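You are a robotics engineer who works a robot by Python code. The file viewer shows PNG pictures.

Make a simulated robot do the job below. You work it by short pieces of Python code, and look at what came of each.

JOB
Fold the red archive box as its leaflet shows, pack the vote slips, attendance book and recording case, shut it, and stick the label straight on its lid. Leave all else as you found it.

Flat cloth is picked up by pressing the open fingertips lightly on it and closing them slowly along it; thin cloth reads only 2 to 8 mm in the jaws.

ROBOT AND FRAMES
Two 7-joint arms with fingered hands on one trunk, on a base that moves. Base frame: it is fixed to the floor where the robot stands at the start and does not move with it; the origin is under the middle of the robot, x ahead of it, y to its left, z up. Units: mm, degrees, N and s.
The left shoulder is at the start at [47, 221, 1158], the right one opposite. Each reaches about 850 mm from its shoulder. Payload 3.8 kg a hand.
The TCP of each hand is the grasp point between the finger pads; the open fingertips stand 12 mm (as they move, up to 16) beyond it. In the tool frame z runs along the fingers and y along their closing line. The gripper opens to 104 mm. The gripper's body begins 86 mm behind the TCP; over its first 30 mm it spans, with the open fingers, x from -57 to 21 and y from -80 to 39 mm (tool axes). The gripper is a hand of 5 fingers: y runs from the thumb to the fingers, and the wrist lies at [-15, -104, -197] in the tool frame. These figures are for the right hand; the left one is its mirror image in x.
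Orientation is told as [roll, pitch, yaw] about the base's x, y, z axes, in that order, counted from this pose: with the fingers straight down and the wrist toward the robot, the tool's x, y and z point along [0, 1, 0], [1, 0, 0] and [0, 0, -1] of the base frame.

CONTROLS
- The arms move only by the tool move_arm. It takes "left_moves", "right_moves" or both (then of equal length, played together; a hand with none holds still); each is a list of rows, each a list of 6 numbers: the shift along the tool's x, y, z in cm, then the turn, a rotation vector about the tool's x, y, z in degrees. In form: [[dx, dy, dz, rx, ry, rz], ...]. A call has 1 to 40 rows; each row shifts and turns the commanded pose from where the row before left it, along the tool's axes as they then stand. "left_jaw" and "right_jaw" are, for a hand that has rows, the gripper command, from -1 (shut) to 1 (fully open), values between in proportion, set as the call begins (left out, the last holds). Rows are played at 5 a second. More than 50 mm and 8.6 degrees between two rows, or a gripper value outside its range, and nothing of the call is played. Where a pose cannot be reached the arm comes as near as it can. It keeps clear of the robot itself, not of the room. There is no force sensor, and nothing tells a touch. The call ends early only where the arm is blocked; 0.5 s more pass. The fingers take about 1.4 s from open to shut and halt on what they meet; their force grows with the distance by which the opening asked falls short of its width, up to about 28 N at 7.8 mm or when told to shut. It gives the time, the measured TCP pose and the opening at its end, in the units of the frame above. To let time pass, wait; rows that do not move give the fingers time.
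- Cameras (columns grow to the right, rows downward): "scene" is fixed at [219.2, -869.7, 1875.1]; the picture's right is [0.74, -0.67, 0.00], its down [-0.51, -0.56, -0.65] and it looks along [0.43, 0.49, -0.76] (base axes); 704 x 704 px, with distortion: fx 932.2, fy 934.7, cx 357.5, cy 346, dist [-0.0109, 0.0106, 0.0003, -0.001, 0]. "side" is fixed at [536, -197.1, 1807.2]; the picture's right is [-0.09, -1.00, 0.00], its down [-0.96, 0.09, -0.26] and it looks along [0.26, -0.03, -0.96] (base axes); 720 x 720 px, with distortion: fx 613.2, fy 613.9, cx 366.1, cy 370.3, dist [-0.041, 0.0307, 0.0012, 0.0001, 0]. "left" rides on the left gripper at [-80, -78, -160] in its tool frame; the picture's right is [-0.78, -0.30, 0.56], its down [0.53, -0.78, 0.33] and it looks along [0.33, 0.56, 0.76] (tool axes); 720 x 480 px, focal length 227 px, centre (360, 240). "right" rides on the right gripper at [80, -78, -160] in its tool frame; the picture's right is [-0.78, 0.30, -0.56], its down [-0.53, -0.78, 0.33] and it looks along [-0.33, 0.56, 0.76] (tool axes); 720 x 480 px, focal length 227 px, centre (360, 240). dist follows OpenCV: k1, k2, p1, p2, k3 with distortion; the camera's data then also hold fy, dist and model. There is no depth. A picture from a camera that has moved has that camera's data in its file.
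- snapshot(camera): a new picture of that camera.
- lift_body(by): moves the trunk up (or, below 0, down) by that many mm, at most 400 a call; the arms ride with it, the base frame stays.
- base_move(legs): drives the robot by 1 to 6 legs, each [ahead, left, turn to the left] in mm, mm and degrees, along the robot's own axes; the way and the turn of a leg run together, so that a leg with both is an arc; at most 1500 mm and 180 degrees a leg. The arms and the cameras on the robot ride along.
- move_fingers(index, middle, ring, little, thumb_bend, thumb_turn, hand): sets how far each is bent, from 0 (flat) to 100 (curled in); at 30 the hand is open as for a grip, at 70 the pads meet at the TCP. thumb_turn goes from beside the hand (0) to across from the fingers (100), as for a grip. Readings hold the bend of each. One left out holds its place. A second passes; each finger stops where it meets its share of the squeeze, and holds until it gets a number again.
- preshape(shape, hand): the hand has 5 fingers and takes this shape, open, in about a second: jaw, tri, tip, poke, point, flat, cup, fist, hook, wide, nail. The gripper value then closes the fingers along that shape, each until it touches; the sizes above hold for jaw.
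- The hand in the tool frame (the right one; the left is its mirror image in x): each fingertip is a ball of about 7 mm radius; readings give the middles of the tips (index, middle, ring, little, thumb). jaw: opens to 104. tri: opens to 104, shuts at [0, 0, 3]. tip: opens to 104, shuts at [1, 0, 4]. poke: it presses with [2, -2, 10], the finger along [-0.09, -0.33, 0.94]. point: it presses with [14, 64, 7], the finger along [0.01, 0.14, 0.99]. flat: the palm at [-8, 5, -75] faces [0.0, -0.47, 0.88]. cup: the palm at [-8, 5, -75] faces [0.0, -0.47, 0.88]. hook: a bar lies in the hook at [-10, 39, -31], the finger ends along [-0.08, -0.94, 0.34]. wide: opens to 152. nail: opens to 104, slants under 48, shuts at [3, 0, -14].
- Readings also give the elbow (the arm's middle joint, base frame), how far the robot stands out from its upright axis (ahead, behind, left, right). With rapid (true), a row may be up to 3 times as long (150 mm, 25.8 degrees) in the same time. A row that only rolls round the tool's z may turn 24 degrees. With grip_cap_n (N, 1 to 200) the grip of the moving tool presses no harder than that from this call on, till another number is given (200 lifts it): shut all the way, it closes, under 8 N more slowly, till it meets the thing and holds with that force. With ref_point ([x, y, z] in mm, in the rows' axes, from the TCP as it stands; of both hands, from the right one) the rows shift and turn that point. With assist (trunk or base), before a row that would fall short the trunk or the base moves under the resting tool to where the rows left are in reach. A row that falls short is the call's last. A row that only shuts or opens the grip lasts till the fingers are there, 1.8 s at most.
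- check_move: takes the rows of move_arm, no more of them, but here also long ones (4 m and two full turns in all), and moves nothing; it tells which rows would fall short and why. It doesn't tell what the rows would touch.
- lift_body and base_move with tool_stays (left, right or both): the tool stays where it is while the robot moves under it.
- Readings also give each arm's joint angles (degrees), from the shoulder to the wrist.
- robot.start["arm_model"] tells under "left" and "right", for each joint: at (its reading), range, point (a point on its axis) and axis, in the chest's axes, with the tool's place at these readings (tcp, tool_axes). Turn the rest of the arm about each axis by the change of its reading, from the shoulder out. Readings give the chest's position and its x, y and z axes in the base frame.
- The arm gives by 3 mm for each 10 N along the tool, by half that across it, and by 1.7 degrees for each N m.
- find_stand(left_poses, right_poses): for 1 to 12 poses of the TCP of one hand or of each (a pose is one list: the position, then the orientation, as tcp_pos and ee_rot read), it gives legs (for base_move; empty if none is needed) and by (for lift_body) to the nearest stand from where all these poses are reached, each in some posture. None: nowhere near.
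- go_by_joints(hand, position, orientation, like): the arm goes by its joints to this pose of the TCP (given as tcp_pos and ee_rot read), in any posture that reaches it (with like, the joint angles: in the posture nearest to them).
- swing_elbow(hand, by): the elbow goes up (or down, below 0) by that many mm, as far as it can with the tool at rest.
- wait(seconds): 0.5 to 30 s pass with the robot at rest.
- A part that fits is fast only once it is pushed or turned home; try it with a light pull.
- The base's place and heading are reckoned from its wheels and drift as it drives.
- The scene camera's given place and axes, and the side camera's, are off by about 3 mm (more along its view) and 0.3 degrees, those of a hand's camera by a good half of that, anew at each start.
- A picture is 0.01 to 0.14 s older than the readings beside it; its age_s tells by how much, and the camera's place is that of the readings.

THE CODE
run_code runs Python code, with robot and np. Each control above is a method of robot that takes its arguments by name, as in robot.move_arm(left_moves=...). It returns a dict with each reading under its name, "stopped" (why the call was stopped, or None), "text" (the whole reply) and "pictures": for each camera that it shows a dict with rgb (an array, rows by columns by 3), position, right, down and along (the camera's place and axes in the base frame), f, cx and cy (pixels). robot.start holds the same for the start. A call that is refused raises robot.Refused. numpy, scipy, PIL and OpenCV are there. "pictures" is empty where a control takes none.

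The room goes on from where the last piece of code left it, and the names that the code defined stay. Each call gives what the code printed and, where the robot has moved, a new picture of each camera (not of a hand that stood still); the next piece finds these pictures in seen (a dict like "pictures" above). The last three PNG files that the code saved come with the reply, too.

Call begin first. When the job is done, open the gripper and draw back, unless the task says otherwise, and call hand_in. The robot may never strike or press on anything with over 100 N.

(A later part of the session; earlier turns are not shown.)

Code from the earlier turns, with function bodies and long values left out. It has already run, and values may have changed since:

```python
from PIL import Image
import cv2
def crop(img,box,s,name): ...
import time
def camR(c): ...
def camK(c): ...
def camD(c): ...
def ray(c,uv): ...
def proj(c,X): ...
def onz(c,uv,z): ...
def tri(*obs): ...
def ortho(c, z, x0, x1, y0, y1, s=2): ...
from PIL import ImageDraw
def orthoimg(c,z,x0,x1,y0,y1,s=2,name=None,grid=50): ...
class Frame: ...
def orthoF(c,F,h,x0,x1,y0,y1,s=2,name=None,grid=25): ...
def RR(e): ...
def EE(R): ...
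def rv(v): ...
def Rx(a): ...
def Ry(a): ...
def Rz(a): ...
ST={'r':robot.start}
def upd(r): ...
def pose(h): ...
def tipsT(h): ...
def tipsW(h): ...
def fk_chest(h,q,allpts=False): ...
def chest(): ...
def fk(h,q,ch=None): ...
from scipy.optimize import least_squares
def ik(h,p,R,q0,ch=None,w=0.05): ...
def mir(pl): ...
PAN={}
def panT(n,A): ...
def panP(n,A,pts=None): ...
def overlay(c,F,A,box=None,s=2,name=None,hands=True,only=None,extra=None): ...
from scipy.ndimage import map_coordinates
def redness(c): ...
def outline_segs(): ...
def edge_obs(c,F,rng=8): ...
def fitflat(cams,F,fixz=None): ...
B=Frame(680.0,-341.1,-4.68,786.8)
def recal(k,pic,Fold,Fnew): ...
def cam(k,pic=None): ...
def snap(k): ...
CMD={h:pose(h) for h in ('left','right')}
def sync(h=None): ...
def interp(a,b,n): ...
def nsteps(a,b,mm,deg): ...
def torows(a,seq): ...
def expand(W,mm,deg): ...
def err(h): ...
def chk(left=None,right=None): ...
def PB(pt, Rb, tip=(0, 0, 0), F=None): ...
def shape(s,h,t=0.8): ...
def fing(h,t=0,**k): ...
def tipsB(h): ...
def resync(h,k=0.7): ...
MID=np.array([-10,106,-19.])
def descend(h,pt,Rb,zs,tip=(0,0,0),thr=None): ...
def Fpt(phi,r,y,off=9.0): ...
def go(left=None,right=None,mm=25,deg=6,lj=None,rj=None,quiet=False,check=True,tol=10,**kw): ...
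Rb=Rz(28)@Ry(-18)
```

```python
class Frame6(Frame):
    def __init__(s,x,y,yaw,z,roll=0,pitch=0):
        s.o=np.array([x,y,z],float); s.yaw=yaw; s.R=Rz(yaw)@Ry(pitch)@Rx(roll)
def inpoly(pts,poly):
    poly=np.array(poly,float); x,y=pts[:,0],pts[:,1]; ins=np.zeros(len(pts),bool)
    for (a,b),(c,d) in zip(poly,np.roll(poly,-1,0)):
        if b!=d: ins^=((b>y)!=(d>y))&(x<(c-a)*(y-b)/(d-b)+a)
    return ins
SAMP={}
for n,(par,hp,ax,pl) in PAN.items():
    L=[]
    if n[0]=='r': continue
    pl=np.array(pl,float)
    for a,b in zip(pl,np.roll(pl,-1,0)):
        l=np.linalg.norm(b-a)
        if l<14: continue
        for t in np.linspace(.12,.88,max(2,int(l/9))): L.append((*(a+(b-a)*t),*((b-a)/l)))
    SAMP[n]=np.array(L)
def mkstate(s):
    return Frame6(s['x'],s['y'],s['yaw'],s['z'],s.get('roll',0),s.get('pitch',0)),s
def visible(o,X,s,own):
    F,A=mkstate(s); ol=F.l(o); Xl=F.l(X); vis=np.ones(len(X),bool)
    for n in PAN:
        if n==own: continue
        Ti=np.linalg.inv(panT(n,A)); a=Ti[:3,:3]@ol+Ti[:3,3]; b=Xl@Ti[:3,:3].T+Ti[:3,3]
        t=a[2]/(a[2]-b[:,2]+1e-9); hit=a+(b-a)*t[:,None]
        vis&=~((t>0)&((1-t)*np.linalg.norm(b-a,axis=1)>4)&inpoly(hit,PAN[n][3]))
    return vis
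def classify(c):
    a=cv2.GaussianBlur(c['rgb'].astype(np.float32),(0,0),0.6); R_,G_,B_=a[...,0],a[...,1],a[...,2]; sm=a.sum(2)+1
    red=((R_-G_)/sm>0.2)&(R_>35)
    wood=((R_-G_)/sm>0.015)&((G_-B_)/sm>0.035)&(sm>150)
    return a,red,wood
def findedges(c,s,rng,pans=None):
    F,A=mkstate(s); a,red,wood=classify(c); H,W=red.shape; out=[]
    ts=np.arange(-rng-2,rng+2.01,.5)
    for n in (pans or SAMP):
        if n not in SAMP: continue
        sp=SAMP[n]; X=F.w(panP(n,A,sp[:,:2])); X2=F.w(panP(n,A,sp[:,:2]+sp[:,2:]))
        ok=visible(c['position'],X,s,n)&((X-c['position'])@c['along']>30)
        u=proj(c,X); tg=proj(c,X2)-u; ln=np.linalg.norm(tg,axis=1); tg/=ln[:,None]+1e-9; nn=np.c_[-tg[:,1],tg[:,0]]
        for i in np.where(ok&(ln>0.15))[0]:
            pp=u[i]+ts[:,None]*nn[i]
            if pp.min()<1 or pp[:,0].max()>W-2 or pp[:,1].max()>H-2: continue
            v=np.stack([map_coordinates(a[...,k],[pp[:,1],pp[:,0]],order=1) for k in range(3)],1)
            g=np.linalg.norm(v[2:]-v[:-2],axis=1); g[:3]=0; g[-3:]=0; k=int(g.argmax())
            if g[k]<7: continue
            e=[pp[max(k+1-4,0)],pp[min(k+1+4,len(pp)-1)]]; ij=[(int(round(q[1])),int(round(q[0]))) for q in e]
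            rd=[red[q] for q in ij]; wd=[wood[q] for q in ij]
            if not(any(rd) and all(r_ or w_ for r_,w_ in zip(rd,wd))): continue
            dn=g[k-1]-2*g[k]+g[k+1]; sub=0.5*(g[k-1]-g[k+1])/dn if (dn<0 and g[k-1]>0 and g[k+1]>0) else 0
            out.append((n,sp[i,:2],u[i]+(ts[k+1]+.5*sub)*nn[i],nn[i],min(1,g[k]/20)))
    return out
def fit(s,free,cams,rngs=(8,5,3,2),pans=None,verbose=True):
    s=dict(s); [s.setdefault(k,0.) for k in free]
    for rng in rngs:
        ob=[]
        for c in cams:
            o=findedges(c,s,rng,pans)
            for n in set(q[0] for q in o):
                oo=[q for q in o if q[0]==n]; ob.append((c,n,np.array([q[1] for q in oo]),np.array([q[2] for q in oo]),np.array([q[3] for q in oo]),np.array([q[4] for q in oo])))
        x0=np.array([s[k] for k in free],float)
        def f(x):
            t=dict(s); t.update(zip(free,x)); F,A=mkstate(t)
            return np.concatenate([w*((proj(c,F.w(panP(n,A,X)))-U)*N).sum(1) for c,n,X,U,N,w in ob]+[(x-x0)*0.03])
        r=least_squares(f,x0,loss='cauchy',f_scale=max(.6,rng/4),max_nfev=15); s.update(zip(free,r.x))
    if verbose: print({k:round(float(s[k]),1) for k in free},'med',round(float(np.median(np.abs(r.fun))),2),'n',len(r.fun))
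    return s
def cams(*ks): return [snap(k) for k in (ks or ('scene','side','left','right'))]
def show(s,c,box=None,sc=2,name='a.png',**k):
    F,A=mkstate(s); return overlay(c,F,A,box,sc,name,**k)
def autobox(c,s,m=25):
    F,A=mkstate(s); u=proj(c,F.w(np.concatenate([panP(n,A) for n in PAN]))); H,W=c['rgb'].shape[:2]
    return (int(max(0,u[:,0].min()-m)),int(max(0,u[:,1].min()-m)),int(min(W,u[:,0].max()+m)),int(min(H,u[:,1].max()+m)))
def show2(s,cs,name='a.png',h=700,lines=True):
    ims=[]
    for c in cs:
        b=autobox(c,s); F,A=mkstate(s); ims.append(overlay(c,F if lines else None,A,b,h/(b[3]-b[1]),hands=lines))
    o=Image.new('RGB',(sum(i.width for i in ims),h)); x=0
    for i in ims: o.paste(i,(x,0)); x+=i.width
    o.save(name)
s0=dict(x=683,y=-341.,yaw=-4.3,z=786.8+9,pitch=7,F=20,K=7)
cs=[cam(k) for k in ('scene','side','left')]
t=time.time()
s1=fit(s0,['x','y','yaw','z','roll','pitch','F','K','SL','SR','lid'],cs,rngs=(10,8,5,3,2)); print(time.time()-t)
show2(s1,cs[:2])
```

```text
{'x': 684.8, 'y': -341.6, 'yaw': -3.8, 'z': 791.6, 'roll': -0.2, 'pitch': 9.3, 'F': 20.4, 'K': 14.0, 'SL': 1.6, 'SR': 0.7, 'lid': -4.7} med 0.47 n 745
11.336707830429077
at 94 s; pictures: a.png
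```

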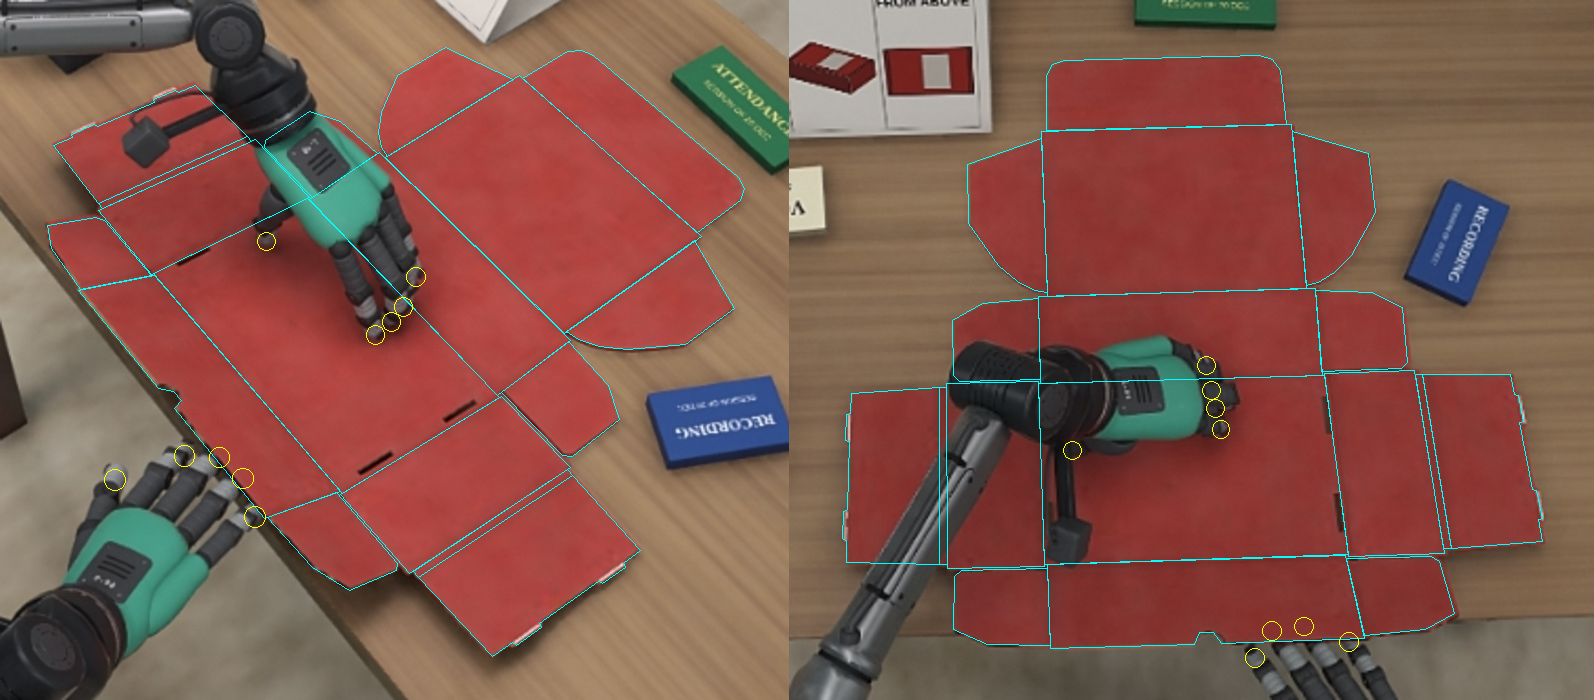

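```python
Rb=Rz(28)@Ry(-18)
go(right=[PB([-130,-50,5],Rb,MID),PB([-137,-50,-20],Rb,MID)],mm=10)
go(left=PB([25,35,35],Rz(-80)),mm=15)
resync('left')
go(left=PB([-35,30,30],Rz(-88)),mm=20)
cs=cams('scene','side','left')
s1=fit(dict(x=684,y=-341.5,yaw=-4.2,z=786.3),['x','y','yaw','F'],cs,rngs=(6,3,2))
show2(s1,cs[:2])
```

```text
right tcp(box) [-226.2  -86.8  -69.5] err [-0.6 -1.1  1.3] [-0.4 -0.   0.2] q [ -7  49 -60 114 -47 -33  79]
left tcp(box) [24.7 35.  36.6] err [-0.3  0.   1.6] [ 0.1 -0.1  0.1] q [ 45  21 -48  70  71 -66 -54]
left tcp(box) [-35.1  29.9  29.2] err [-0.1 -0.1 -0.8] [-0.3 -0.3  0.2] q [ 39  26 -50  82  73 -67 -56]
{'x': 682.3, 'y': -341.7, 'yaw': -3.9, 'F': 8.7} med 0.52 n 705
at 101 s; pictures: scene, right, left, side, a.png
```

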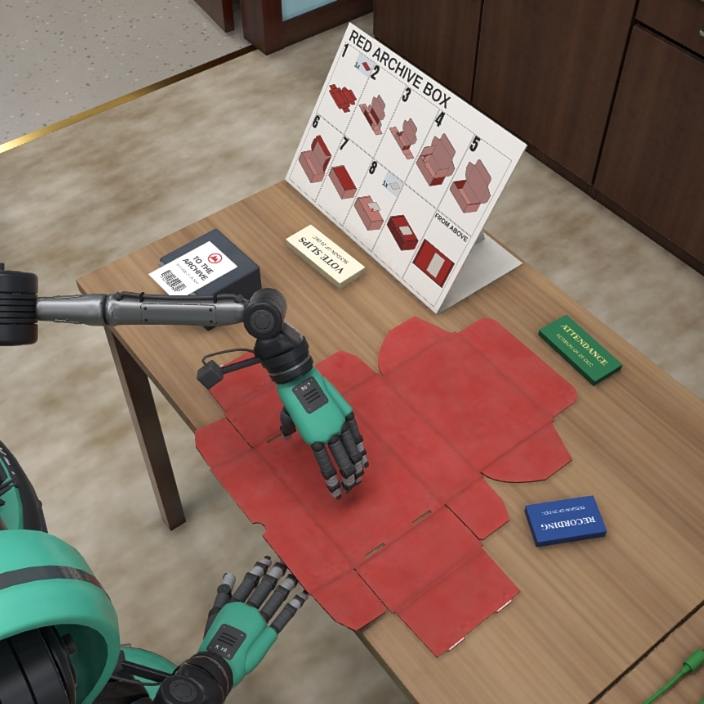

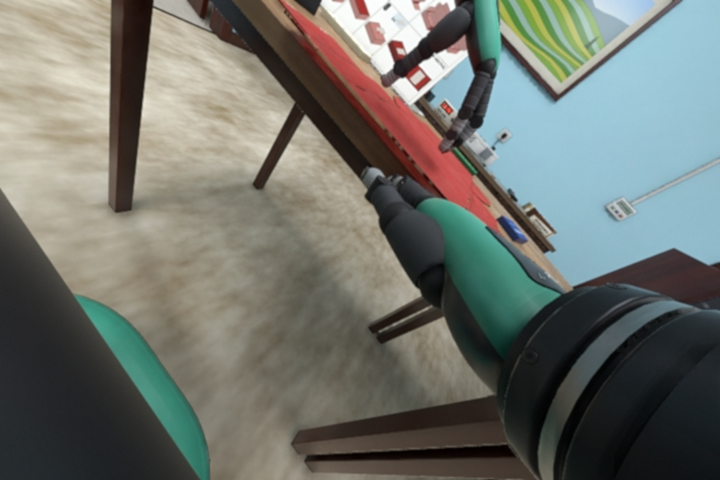

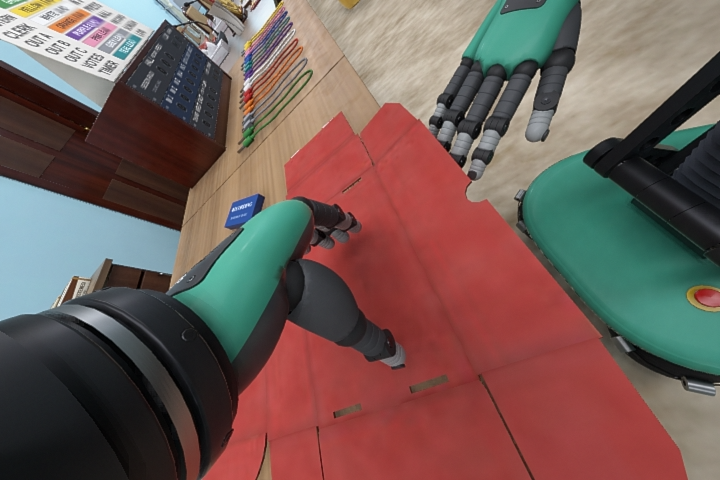

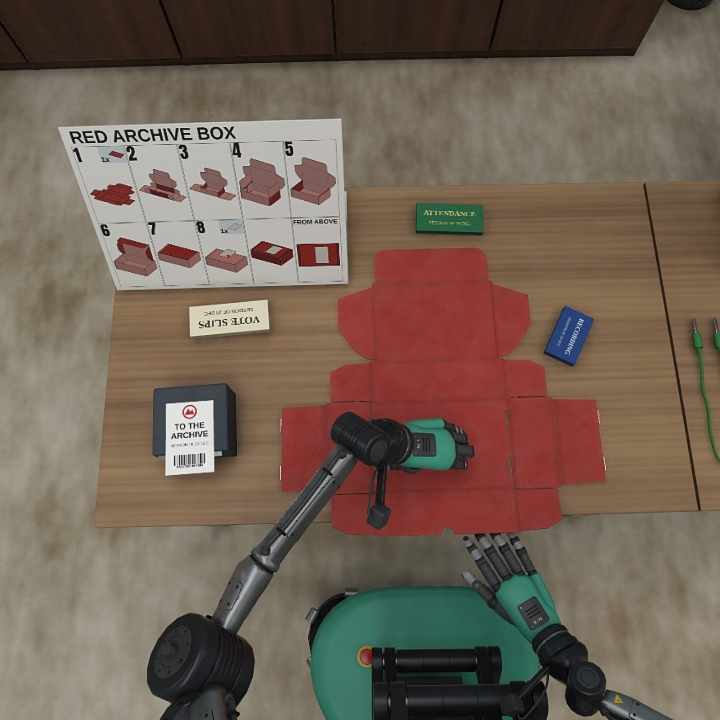

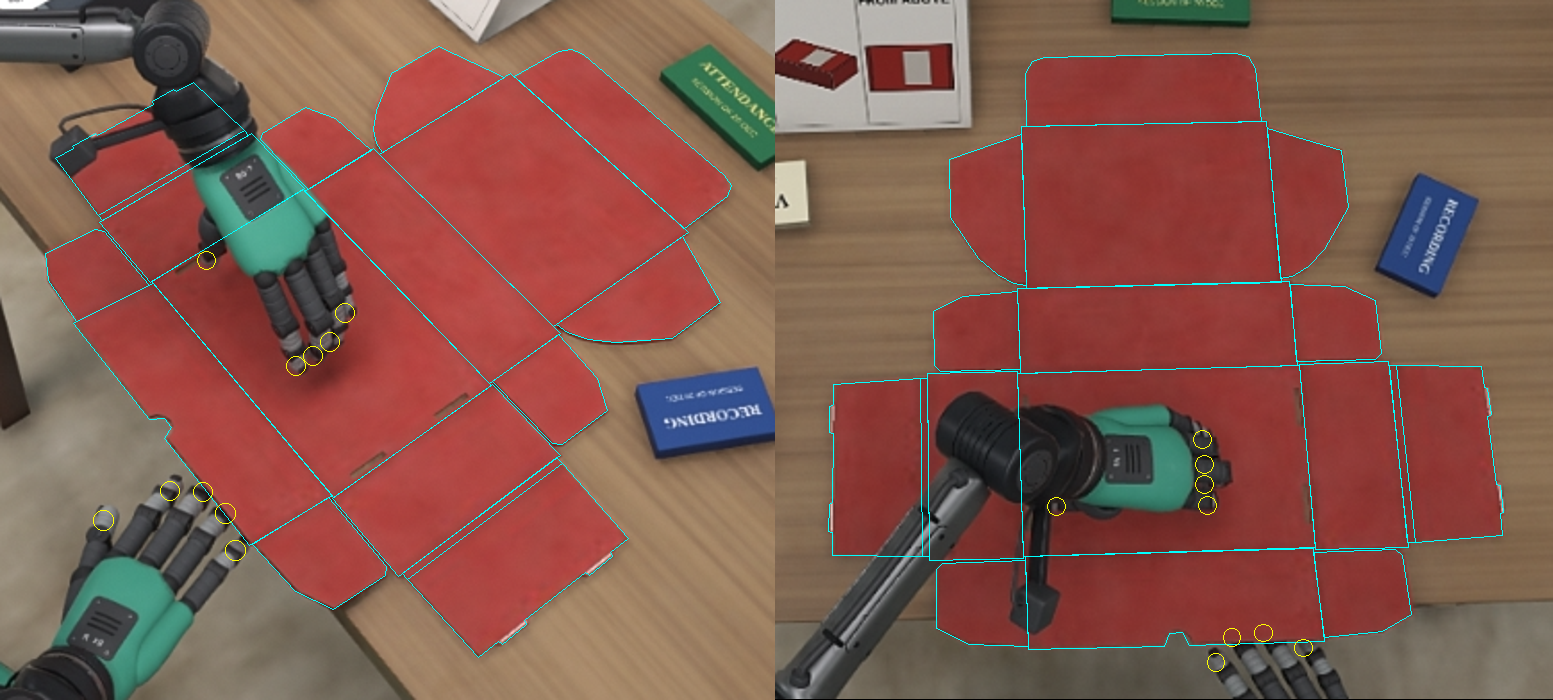

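```python
ZT=786.0
def setB(s):
    global B,SB
    B=Frame(s['x'],s['y'],s['yaw'],ZT); SB=dict(s)
setB(s1)
descend('left',[-35,30],Rz(-88),[14,9,5.5])
go(right=[PB(Fpt(a,59,-45),Rz(28)@Ry(-18+a*0.15),MID) for a in (0,10,20,30,45,60,75,90)],mm=8)
print(err('left'),tipsB('right'))
cs=cams('scene','side','left')
s2=fit(dict(SB,F=90),['x','y','yaw','F'],cs,rngs=(8,4,2))
go(right=[PB(Fpt(a,59,-45),Rz(28)@Ry(-18+a*0.15),MID) for a in (75,60,45)],mm=10)
cs2=cams('scene','side','left')
s3=fit(dict(s2,F=72),['x','y','yaw','F'],cs2,rngs=(10,8,4,2))
show2(s3,cs2[:2])
```

```text
14 [ 3.2  0.2 -1.5] [11.2  8.  12.4 31.6 10.3]
9 [ 0.6  1.3 -0.1] [ 7.7  4.5  8.9 28.1  6.6]
5.5 [0.9 0.1 2.6] [ 7.4  6.3  8.7 28.   5.3]
right tcp(box) [-180.7  -86.2   29.7] err [-0.5 -1.1 -1. ] [-0.2 -0.   0.3] q [ 17  55 -63 130   5 -54  49]
(array([ 2.1, -1.5,  2.6]), array([-0.7, -0.2,  0.4])) [[-103.1  -31.4   61.6]
 [ -84.7  -46.1   57.2]
 [ -79.1  -68.2   65.1]
 [ -92.8  -99.7   69.9]
 [-152.8  -25.    80.6]]
{'x': 696.8, 'y': -343.3, 'yaw': 0.1, 'F': 79.1} med 0.56 n 763
right tcp(box) [-215.6  -84.4   -6.2] err [ 0.2 -1.2 -1.2] [-0.1  0.2  0.1] q [  6  56 -64 128 -19 -44  62]
{'x': 697.9, 'y': -344.7, 'yaw': 0.3, 'F': 70.4} med 0.4 n 790
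at 109 s; pictures: scene, right, left, side, a.png
```

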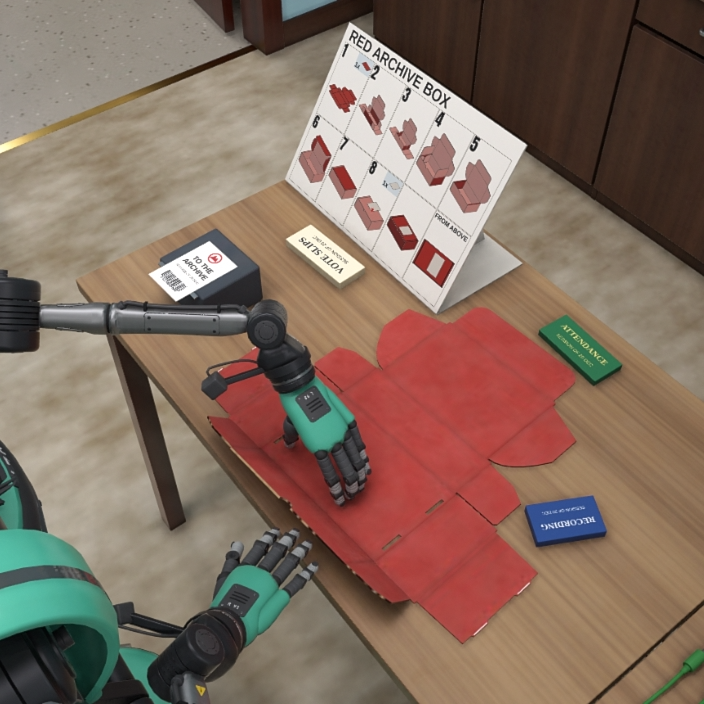

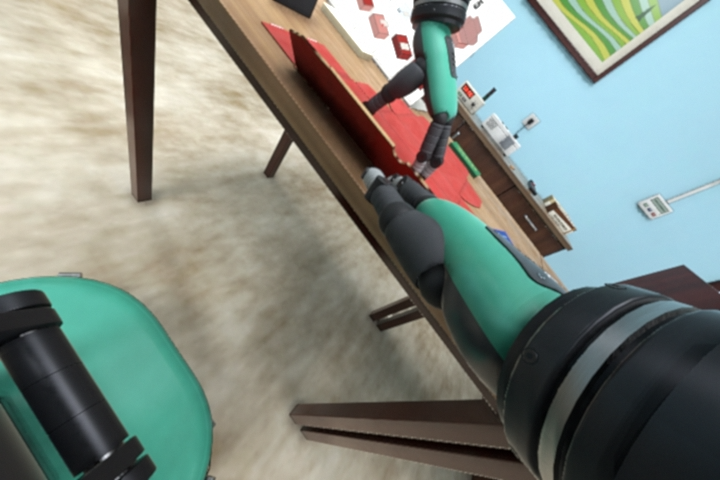

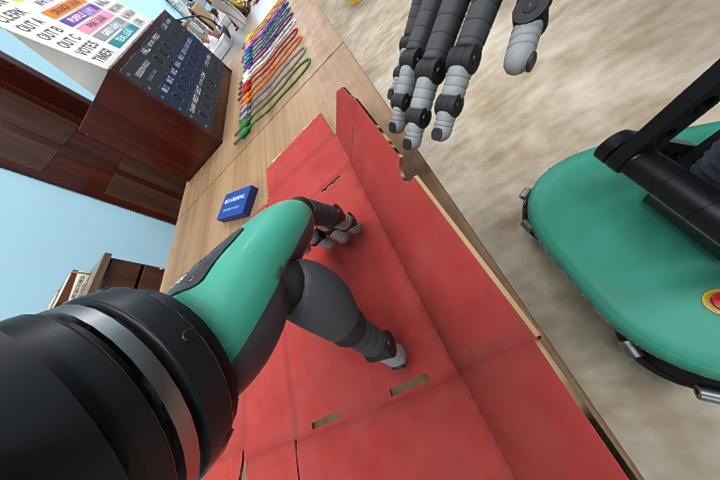

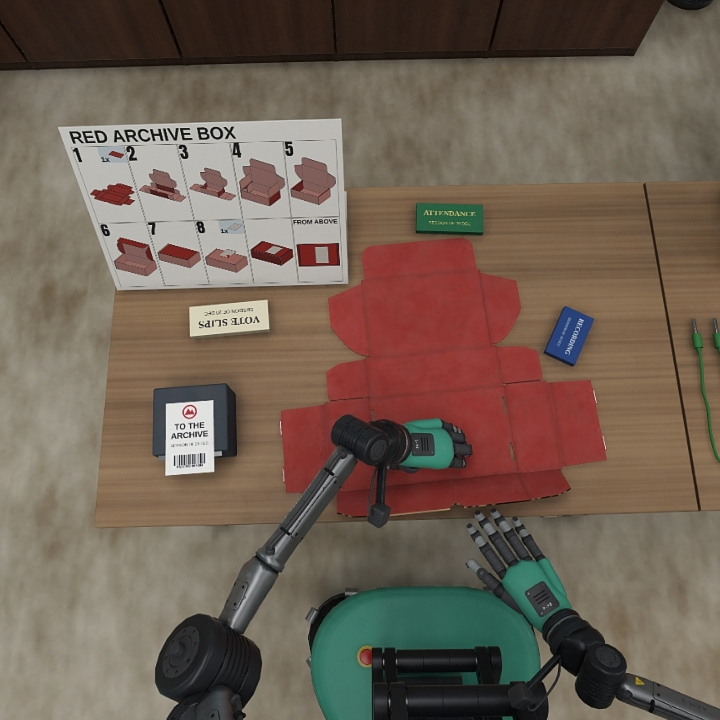

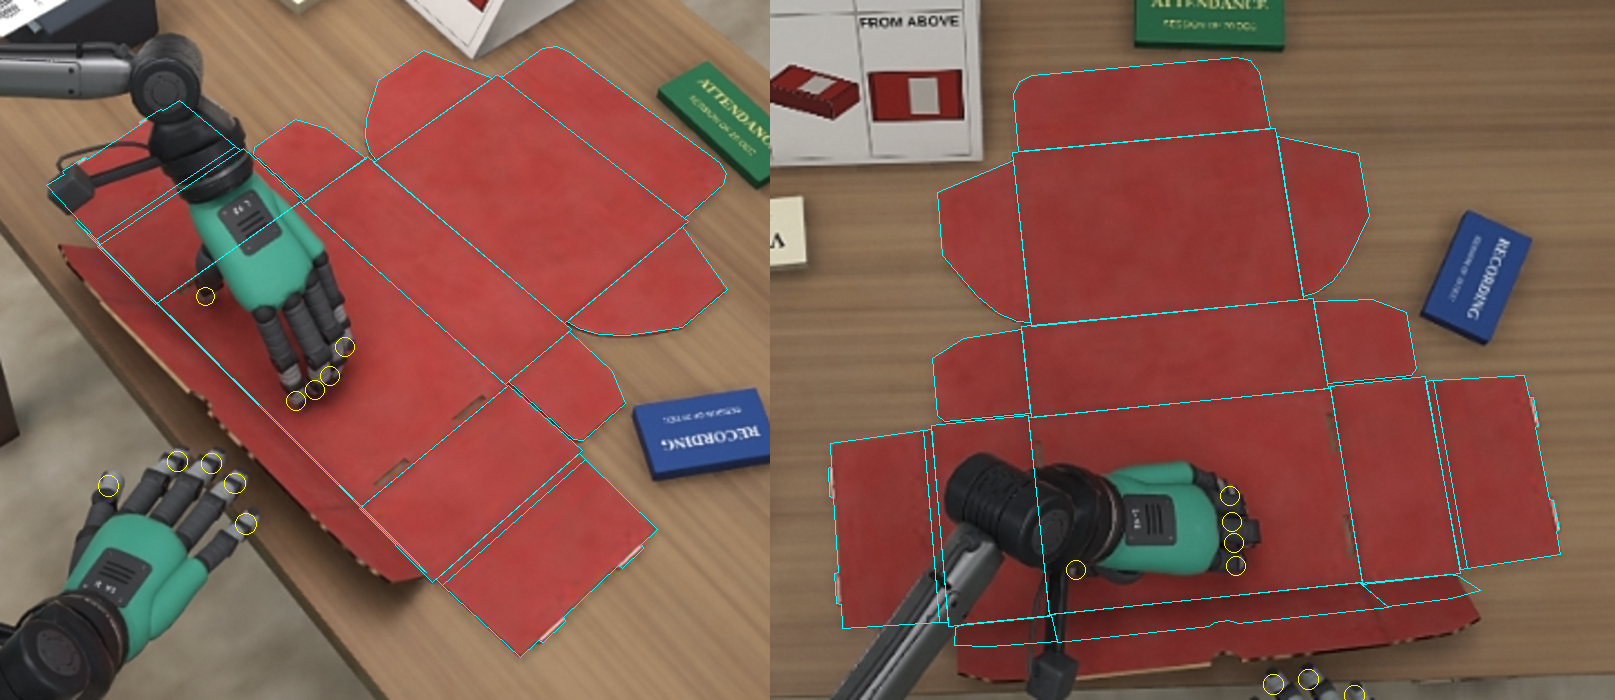

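```python
def children(n): 
    out=[n]
    for k,v in PAN.items():
        if v[0]==n: out+=children(k)
    return out
def prep(c):
    if 'gx' not in c:
        a,red,wood=classify(c); c['gx']=cv2.Sobel(a,cv2.CV_32F,1,0)/8; c['gy']=cv2.Sobel(a,cv2.CV_32F,0,1)/8
        c['red']=red; c['wood']=wood
        rob=cv2.morphologyEx((~red&~wood).astype(np.uint8),cv2.MORPH_OPEN,np.ones((5,5),np.uint8))
        c['okm']=(cv2.dilate(red.astype(np.uint8),np.ones((5,5),np.uint8))>0)&~(cv2.dilate(rob,np.ones((5,5),np.uint8))>0)
        c['bg']=cv2.erode(wood.astype(np.uint8),np.ones((5,5),np.uint8))>0
    return c
def score(s,cs,pans):
    F,A=mkstate(s); tot=0
    for c in cs:
        prep(c); H,W=c['red'].shape
        for n in pans:
            if n not in SAMP: continue
            sp=SAMP[n]; X=F.w(panP(n,A,sp[:,:2])); X2=F.w(panP(n,A,sp[:,:2]+sp[:,2:]))
            ok=visible(c['position'],X,s,n)&((X-c['position'])@c['along']>30)
            u=proj(c,X); tg=proj(c,X2)-u; tg/=np.linalg.norm(tg,axis=1)[:,None]+1e-9; nn=np.c_[-tg[:,1],tg[:,0]]
            ok&=(u.min(1)>3)&(u[:,0]<W-4)&(u[:,1]<H-4); best=np.zeros(ok.sum()); u=u[ok]; nn=nn[ok]
            for d in (-1,0,1):
                j,i=np.round(u+d*nn).astype(int).T
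                g=np.linalg.norm(c['gx'][i,j]*nn[:,:1]+c['gy'][i,j]*nn[:,1:],axis=1)*c['okm'][i,j]; best=np.maximum(best,g)
            j,i=np.round(u).astype(int).T
            tot+=np.minimum(best/8,1).sum()-0.25*len(best)-1.5*c['bg'][i,j].sum()
    return tot
def scan(s,k,vals,cs,pans=None,verbose=False):
    sc=np.array([score(dict(s,**{k:v}),cs,pans or (children(k) if k in PAN else list(SAMP))) for v in vals]); s=dict(s); s[k]=float(vals[int(sc.argmax())])
    if verbose: print(k,[(int(vals[i]),int(sc[i])) for i in np.argsort(-sc)[:5]])
    return s
for c_,s_ in ((cs,s2),(cs2,s3)):
    s_=scan(s_,'F',np.arange(20,120,2),c_,verbose=True); s_=fit(s_,['x','y','yaw','F'],c_,rngs=(3,2))
setB(s_)
```

```text
F [(82, 146), (84, 135), (80, 135), (78, 130), (86, 105)]
{'x': 698.3, 'y': -344.6, 'yaw': 0.3, 'F': 80.3} med 0.57 n 796
F [(50, 118), (48, 114), (52, 104), (70, 102), (46, 90)]
{'x': 698.1, 'y': -344.8, 'yaw': 0.4, 'F': 48.1} med 0.35 n 743
at 109 s; pictures: none, as the robot has not moved
```

```python
FD=np.array([0,.88,.47]); FN=np.array([0,-.47,.88])
KN=np.array([[11.6,19.5,-65],[-10.4,23,-63],[-32.4,19.5,-65],[-50,10,-70]])
def arcpts(k,t,L,bulge,n=6):
    ch=t-k; d=np.linalg.norm(ch); e=ch/d; b=bulge-e*(bulge@e); b/=np.linalg.norm(b)+1e-9
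    ths=np.linspace(1e-3,2.6,300); th=ths[np.abs(np.sin(ths)/ths-min(d/L,1)).argmin()]; R_=d/2/np.sin(th)
    return [k+ch/2+e*R_*np.sin(a)+b*R_*(np.cos(a)-np.cos(th)) for a in np.linspace(-th,th,n)]
def spheres(h,tips=None):
    tp=np.array(tipsT(h) if tips is None else tips,float).copy(); sg=1 if h=='right' else -1; tp[:,0]*=sg
    Sx=[('wrist',-15,-104,-197,50),('wrist',-15,-80,-165,42),('wrist',-15,-62,-140,38),('cam',86,-84,-169,24),('cam',50,-82,-165,12)]
    for a in (30,58,86):
        for x in (4,-17,-38): p=np.array([x,-64,-110])+FD*a; Sx.append(('palm',*p,19 if a<80 else 16))
    for i in range(4):
        ch=tp[i]-KN[i]; bl=np.cross([1,0,0],ch)*-1
        ps=arcpts(KN[i],tp[i],91,bl)
        for j,p in enumerate(ps): Sx.append((('tip%d' if j==5 else 'f%d')%i,*p,7 if j==5 else 9.5))
    tb=np.array([10,-36,-88.]); ps=arcpts(tb,tp[4],97,np.array([.3,-1,0]))
    for j,p in enumerate(ps): Sx.append(('tip4' if j==5 else 'f4',*p,[17,17,14,11,10,7.5][j]))
    X=np.array([s[1:] for s in Sx],float); X[:,0]*=sg
    return [s[0] for s in Sx],X[:,:3],X[:,3]
def drawsph(c,im,box,s):
    d=ImageDraw.Draw(im)
    for h in ('left','right'):
        n,X,r=spheres(h); p,R=pose(h); X=p+X@R.T
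        for x,rr in zip(X,r):
            dep=(x-c['position'])@c['along']
            if dep>40:
                u=(proj(c,x)[0]+.5-np.array(box[:2]))*s; q=rr*c['f']/dep*s; d.ellipse([u[0]-q,u[1]-q,u[0]+q,u[1]+q],outline=(255,255,0))
    return im
c=cs2[0]; b=(120,280,420,704); i1=drawsph(c,overlay(c,None,{},b,2.4,hands=False),b,2.4)
c=cs2[1]; b=(310,390,650,720); i2=drawsph(c,overlay(c,None,{},b,3.08,hands=False),b,3.08)
o=Image.new('RGB',(i1.width+i2.width,i1.height)); o.paste(i1,(0,0)); o.paste(i2,(i1.width,0)); o.save('a.png')
```

```text
at 109 s; pictures: a.png
```

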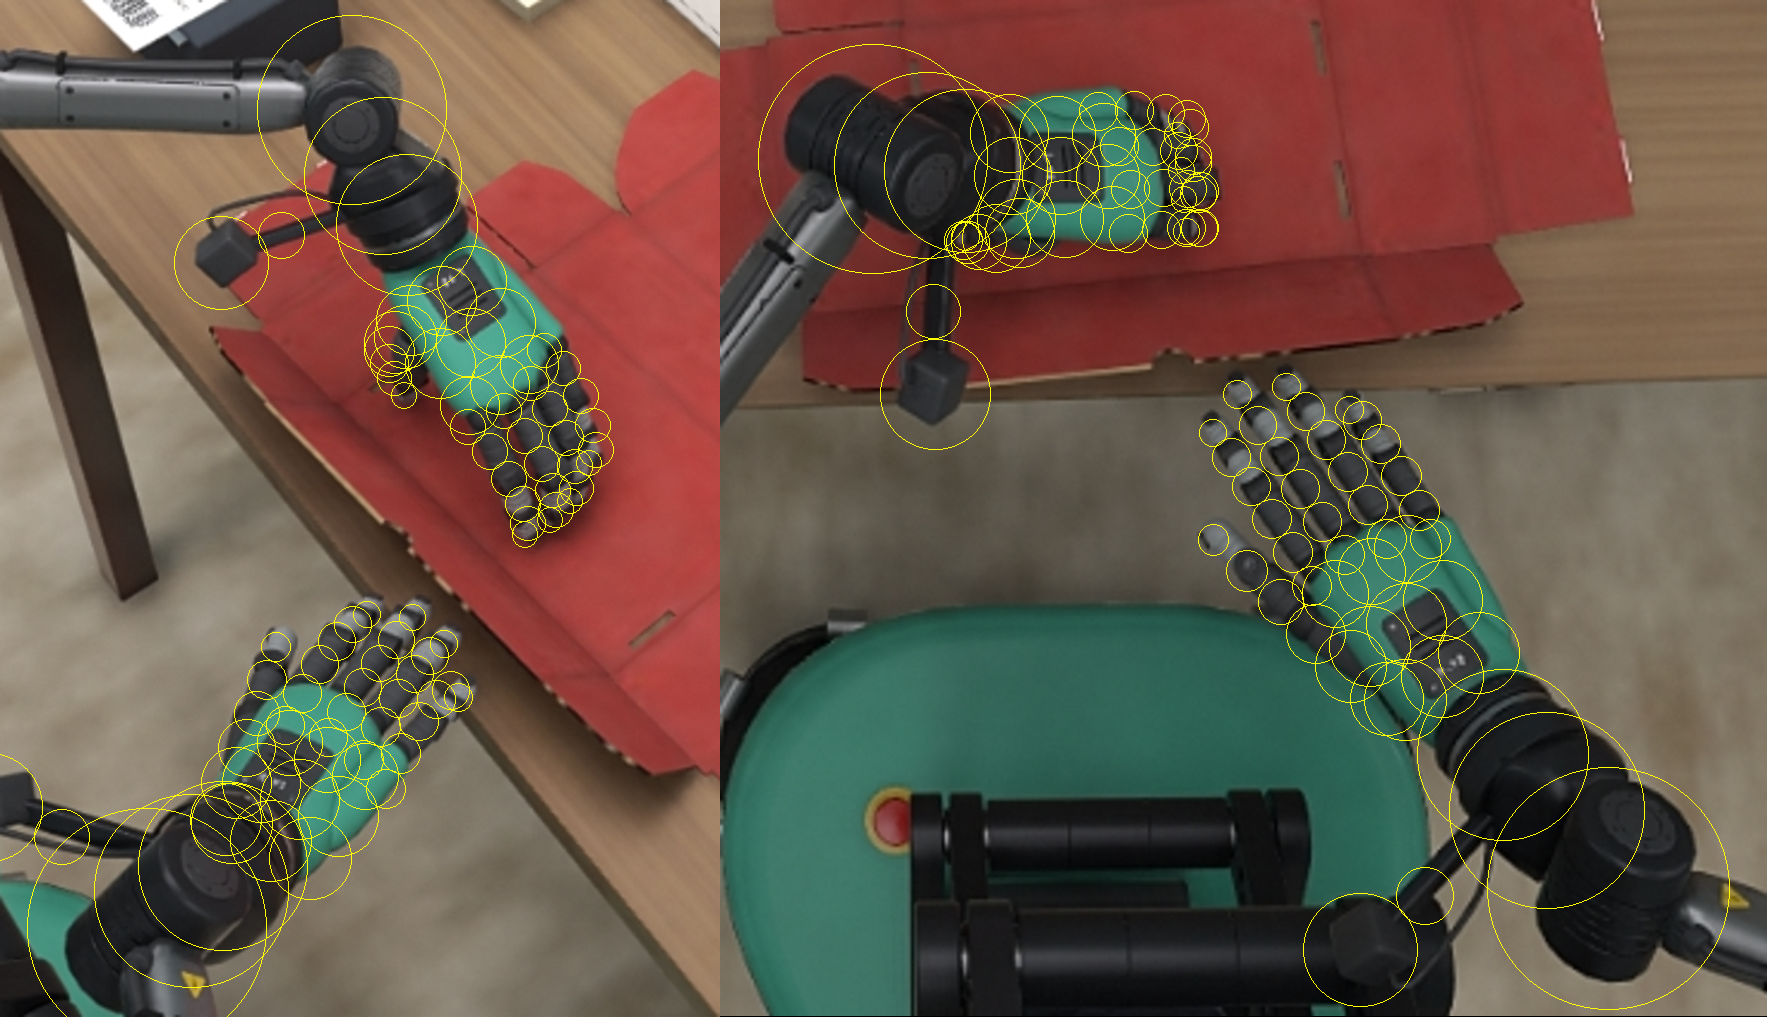

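```python
def segdist(P2,poly):
    poly=np.array(poly,float); best=np.full(len(P2),1e9)
    for a,b in zip(poly,np.roll(poly,-1,0)):
        t=np.clip((P2-a)@(b-a)/((b-a)@(b-a)),0,1); best=np.minimum(best,np.linalg.norm(P2-a-t[:,None]*(b-a),axis=1))
    return np.where(inpoly(P2,poly),0,best)
OBS={'disp':(Frame(752,62,0,ZT),(-60,-68,0),(60,68,85)),'leaf':(Frame(1000,-5,-3.8,ZT),(0,-212,0),(190,212,300))}
TAB=Frame(560,-331,-4.0,ZT)
def clear(h,ps,s=None,tips=None,other=None,lim=15,skip=()):
    n,X,r=spheres(h,tips); X=ps[0]+X@ps[1].T; out={}
    def put(k,d):
        i=int(d.argmin())
        if d[i]<lim and k not in skip: out[k]=(n[i],round(float(d[i]),1))
    T=TAB.l(X); put('table',np.hypot(np.maximum(0,-T[:,0]),np.maximum(0,T[:,2]))*np.where((T[:,0]>0)&(T[:,2]<0),0,1)+np.where((T[:,0]>0)&(T[:,2]<0),T[:,2],0)-r)
    for k,(F,lo,hi) in OBS.items():
        L=F.l(X); put(k,np.linalg.norm(np.maximum(0,np.maximum(np.array(lo)-L,L-np.array(hi))),axis=1)-r)
    if s is not None:
        F,A=mkstate(s); L=F.l(X)
        for k in PAN:
            Ti=np.linalg.inv(panT(k,A)); q=L@Ti[:3,:3].T+Ti[:3,3]
            put(k,np.hypot(segdist(q[:,:2],PAN[k][3]),q[:,2])-r-.8)
    oh='left' if h=='right' else 'right'; op=other or CMD[oh]; n2,X2,r2=spheres(oh); X2=op[0]+X2@op[1].T
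    D=np.linalg.norm(X[:,None]-X2[None],axis=2)-r[:,None]-r2[None]; put('hand:'+n2[int(D.min(0).argmin())],D.min(1))
    return out
go(right=PB([-150,-60,90],Rz(28)@Ry(-5),MID))
go(left=PB([-40,30,30],Rz(-90)),mm=15); resync('left')
go(left=PB([22,5,25],Rz(-90)),mm=20); resync('left')
descend('left',[22,5],Rz(-90),[12,8,4,1])
print(ST['r']['left_bend'],tipsT('left'))
def drag(h,Fnew,mm=8,deg=2):
    p,R=CMD[h]; go(**{h:(Fnew.w(B.l(p)),Fnew.R@B.R.T@R)},mm=mm,deg=deg)
drag('left',Frame(676,-343,-4.5,ZT))
cs=cams('scene','side','left')
s1=fit(dict(SB,x=678,y=-343,yaw=-4),['x','y','yaw','F'],cs,rngs=(10,6,3,2))
```

```text
right tcp(box) [-247.  -100.1   61.6] err [-0.5 -0.1 -0.2] [-0.2 -0.1 -0.3] q [ 13  70 -62 141   4 -48  53]
left tcp(box) [-39.7  29.7  28.1] err [ 0.3 -0.3 -1.9] [-0.1 -0.   0.2] q [ 40  25 -50  80  71 -66 -53]
left tcp(box) [22.   5.2 25. ] err [-0.   0.2  0. ] [-0.2  0.2  0.2] q [ 50  13 -50  56  74 -66 -63]
12 [ 0.1  1.6 -0.5] [ 9.9  7.4 11.  30.2  9.6]
8 [1.2 1.6 0.7] [ 7.2  4.7  8.3 27.5  6.7]
4 [1.4 1.2 4.3] [ 7.4  5.8  8.7 27.9  5.7]
1 [1.  0.7 7. ] [ 7.6  5.7  8.9 28.2  4.9]
[31.0, 31.0, 30.0, 31.0, 30.0, 97.0] [[ -6.   58.9   1.5]
 [ 10.9  58.5   3.5]
 [ 26.4  59.2   0.4]
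 [ 42.9  56.4 -18.8]
 [ -0.3 -59.7   2. ]]
left tcp(box) [3.5 3.7 5.8] err [ 3.2 -1.4  4.8] [-0.7 -0.5  0.3] q [ 47  13 -50  57  74 -66 -69]
{'x': 698.0, 'y': -344.4, 'yaw': 0.3, 'F': 46.2} med 0.37 n 768
at 118 s; pictures: scene, right, left, side
```

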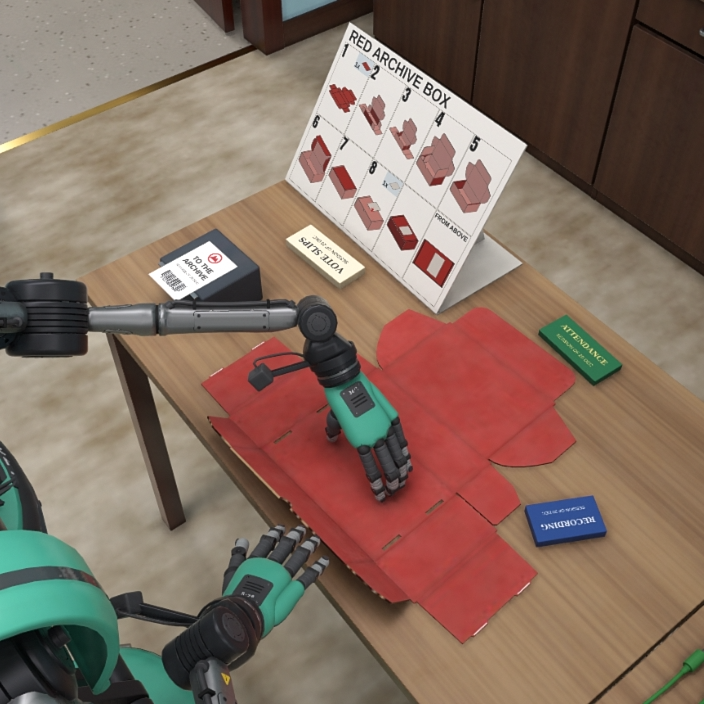

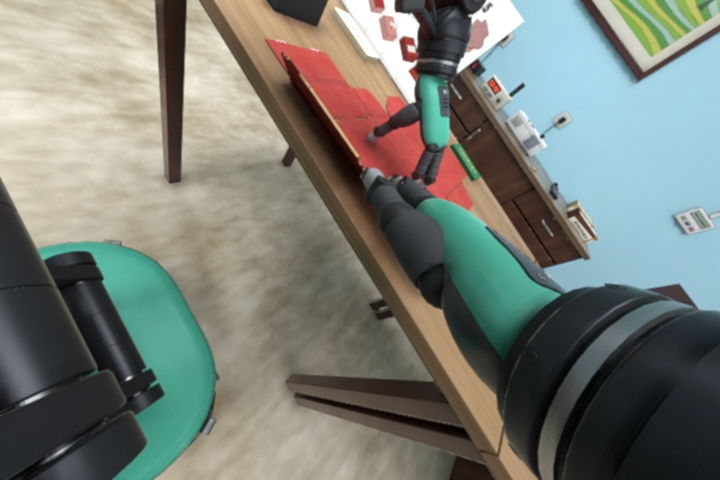

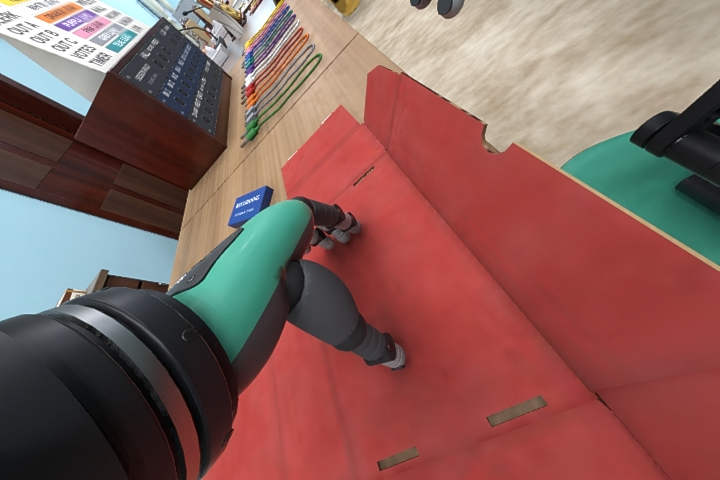

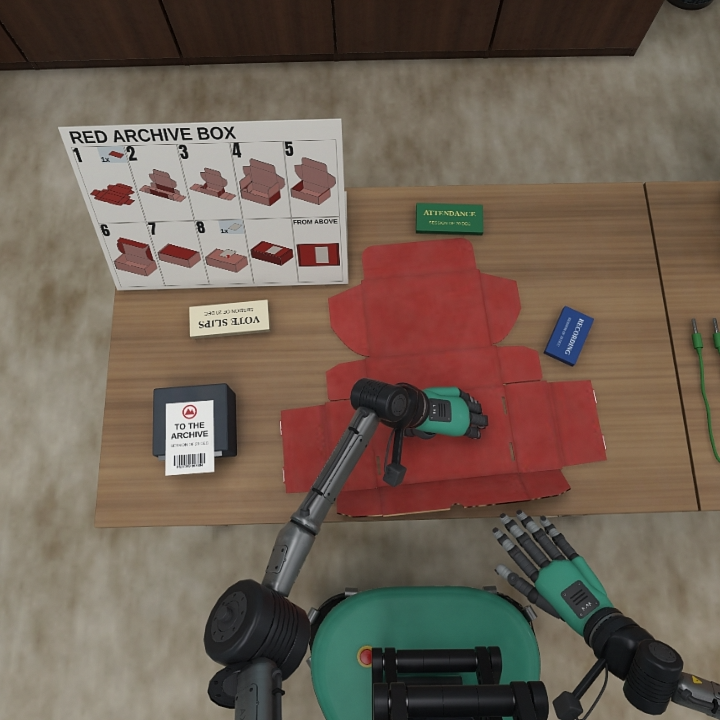

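```python
setB(s1)
go(left=PB([5,5,35],Rz(-90)),mm=15); resync('left')
fing('left',t=1,index=10,middle=16,ring=14,little=0,thumb_bend=0,thumb_turn=100)
print(tipsT('left'),ST['r']['left_bend'])
```

```text
left tcp(box) [ 5.9  5.  34.5] err [ 0.9 -0.  -0.5] [-0.1 -0.1 -0.4] q [ 47  16 -49  64  72 -67 -59]
[[-10.1  86.  -12.9]
 [ 10.8  82.1  -3.3]
 [ 29.5  82.5  -9.2]
 [ 52.5  71.1 -30.4]
 [ -2.  -78.2  -6.8]] [10.0, 16.0, 14.0, 8.0, 1.0, 99.0]
at 124 s; pictures: scene, left, side
```

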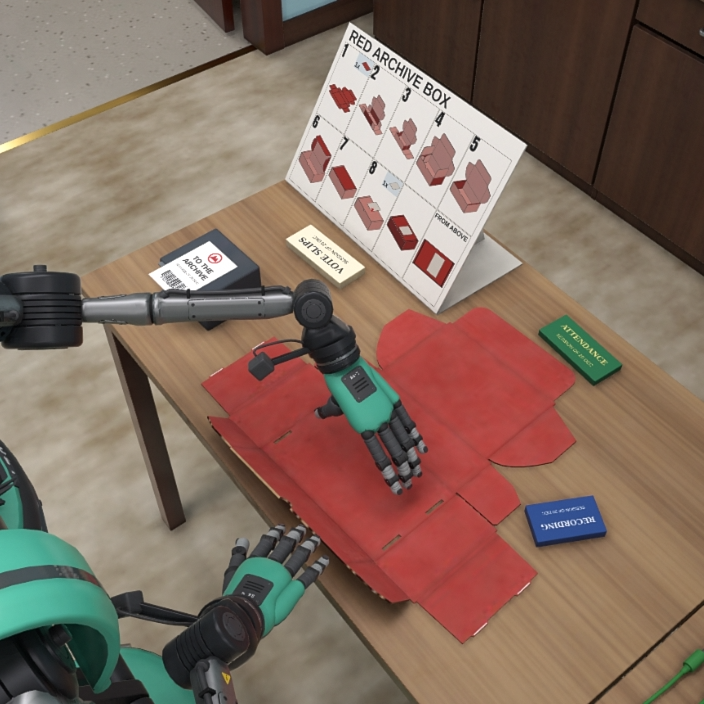

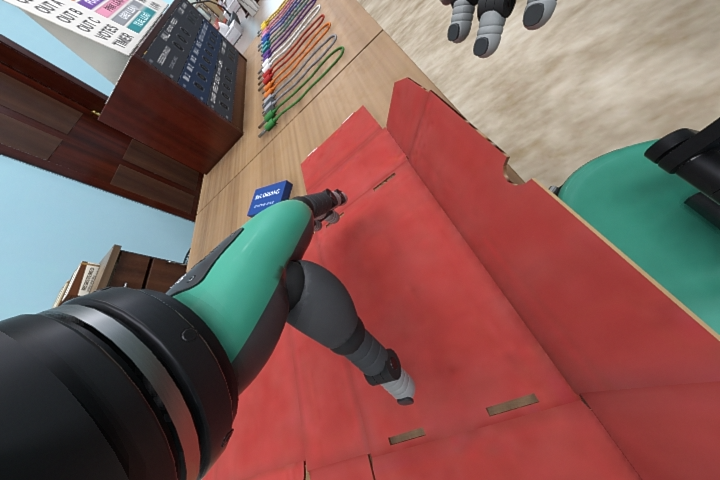

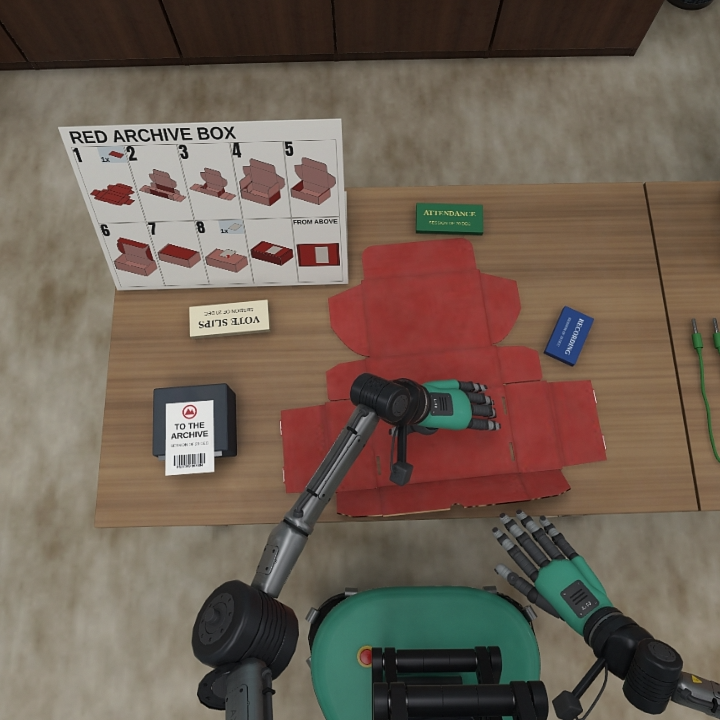

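```python
fing('left',t=0.6,index=18,middle=13,ring=17)
print(tipsT('left'))
go(left=PB([24,5,20],Rz(-90)),mm=15)
descend('left',[24,5],Rz(-90),[8,2,-2,-5])
drag('left',Frame(676,-343,-4.5,ZT))
cs=cams('scene','side','left')
def track(s,cs,free,cands=(),rngs=(6,3,2)):
    best=max([s]+[dict(s,**c) for c in cands],key=lambda t:score(t,cs,list(SAMP)))
    return fit(best,free,cs,rngs=rngs)
s1=track(SB,cs,['x','y','yaw','F'],[dict(x=698-22*t,y=-344.4+1.4*t,yaw=.3-4.8*t) for t in np.linspace(0,1,9)])
```

```text
[[ -7.7  74.2  -3.8]
 [ 10.6  87.2  -4.2]
 [ 28.8  77.9  -6.8]
 [ 52.1  77.  -37.3]
 [ -2.  -78.2  -6.8]]
left tcp(box) [22.9  6.  20.1] err [-1.1  1.   0.1] [-0.1 -0.1  0.2] q [ 49  12 -49  55  73 -66 -64]
8 [ 0.5  2.  -0.7] [11.1 11.5 14.2 45.3 14.1]
2 [-1.8 -0.2  0.5] [ 6.3  6.7  9.4 40.6  9.3]
-2 [-0.7  0.4  0.2] [ 3.2  3.1  5.4 36.6  4.7]
-5 [0.6 1.4 2.9] [ 5.3  2.3  5.5 36.7  5.6]
left tcp(box) [ 4.3  6.  -2.3] err [2.  1.5 2.7] [-0.2  0.   0.4] q [ 47  12 -49  54  74 -66 -70]
{'x': 698.0, 'y': -344.3, 'yaw': 0.3, 'F': 46.9} med 0.42 n 773
at 130 s; pictures: scene, left, side
```

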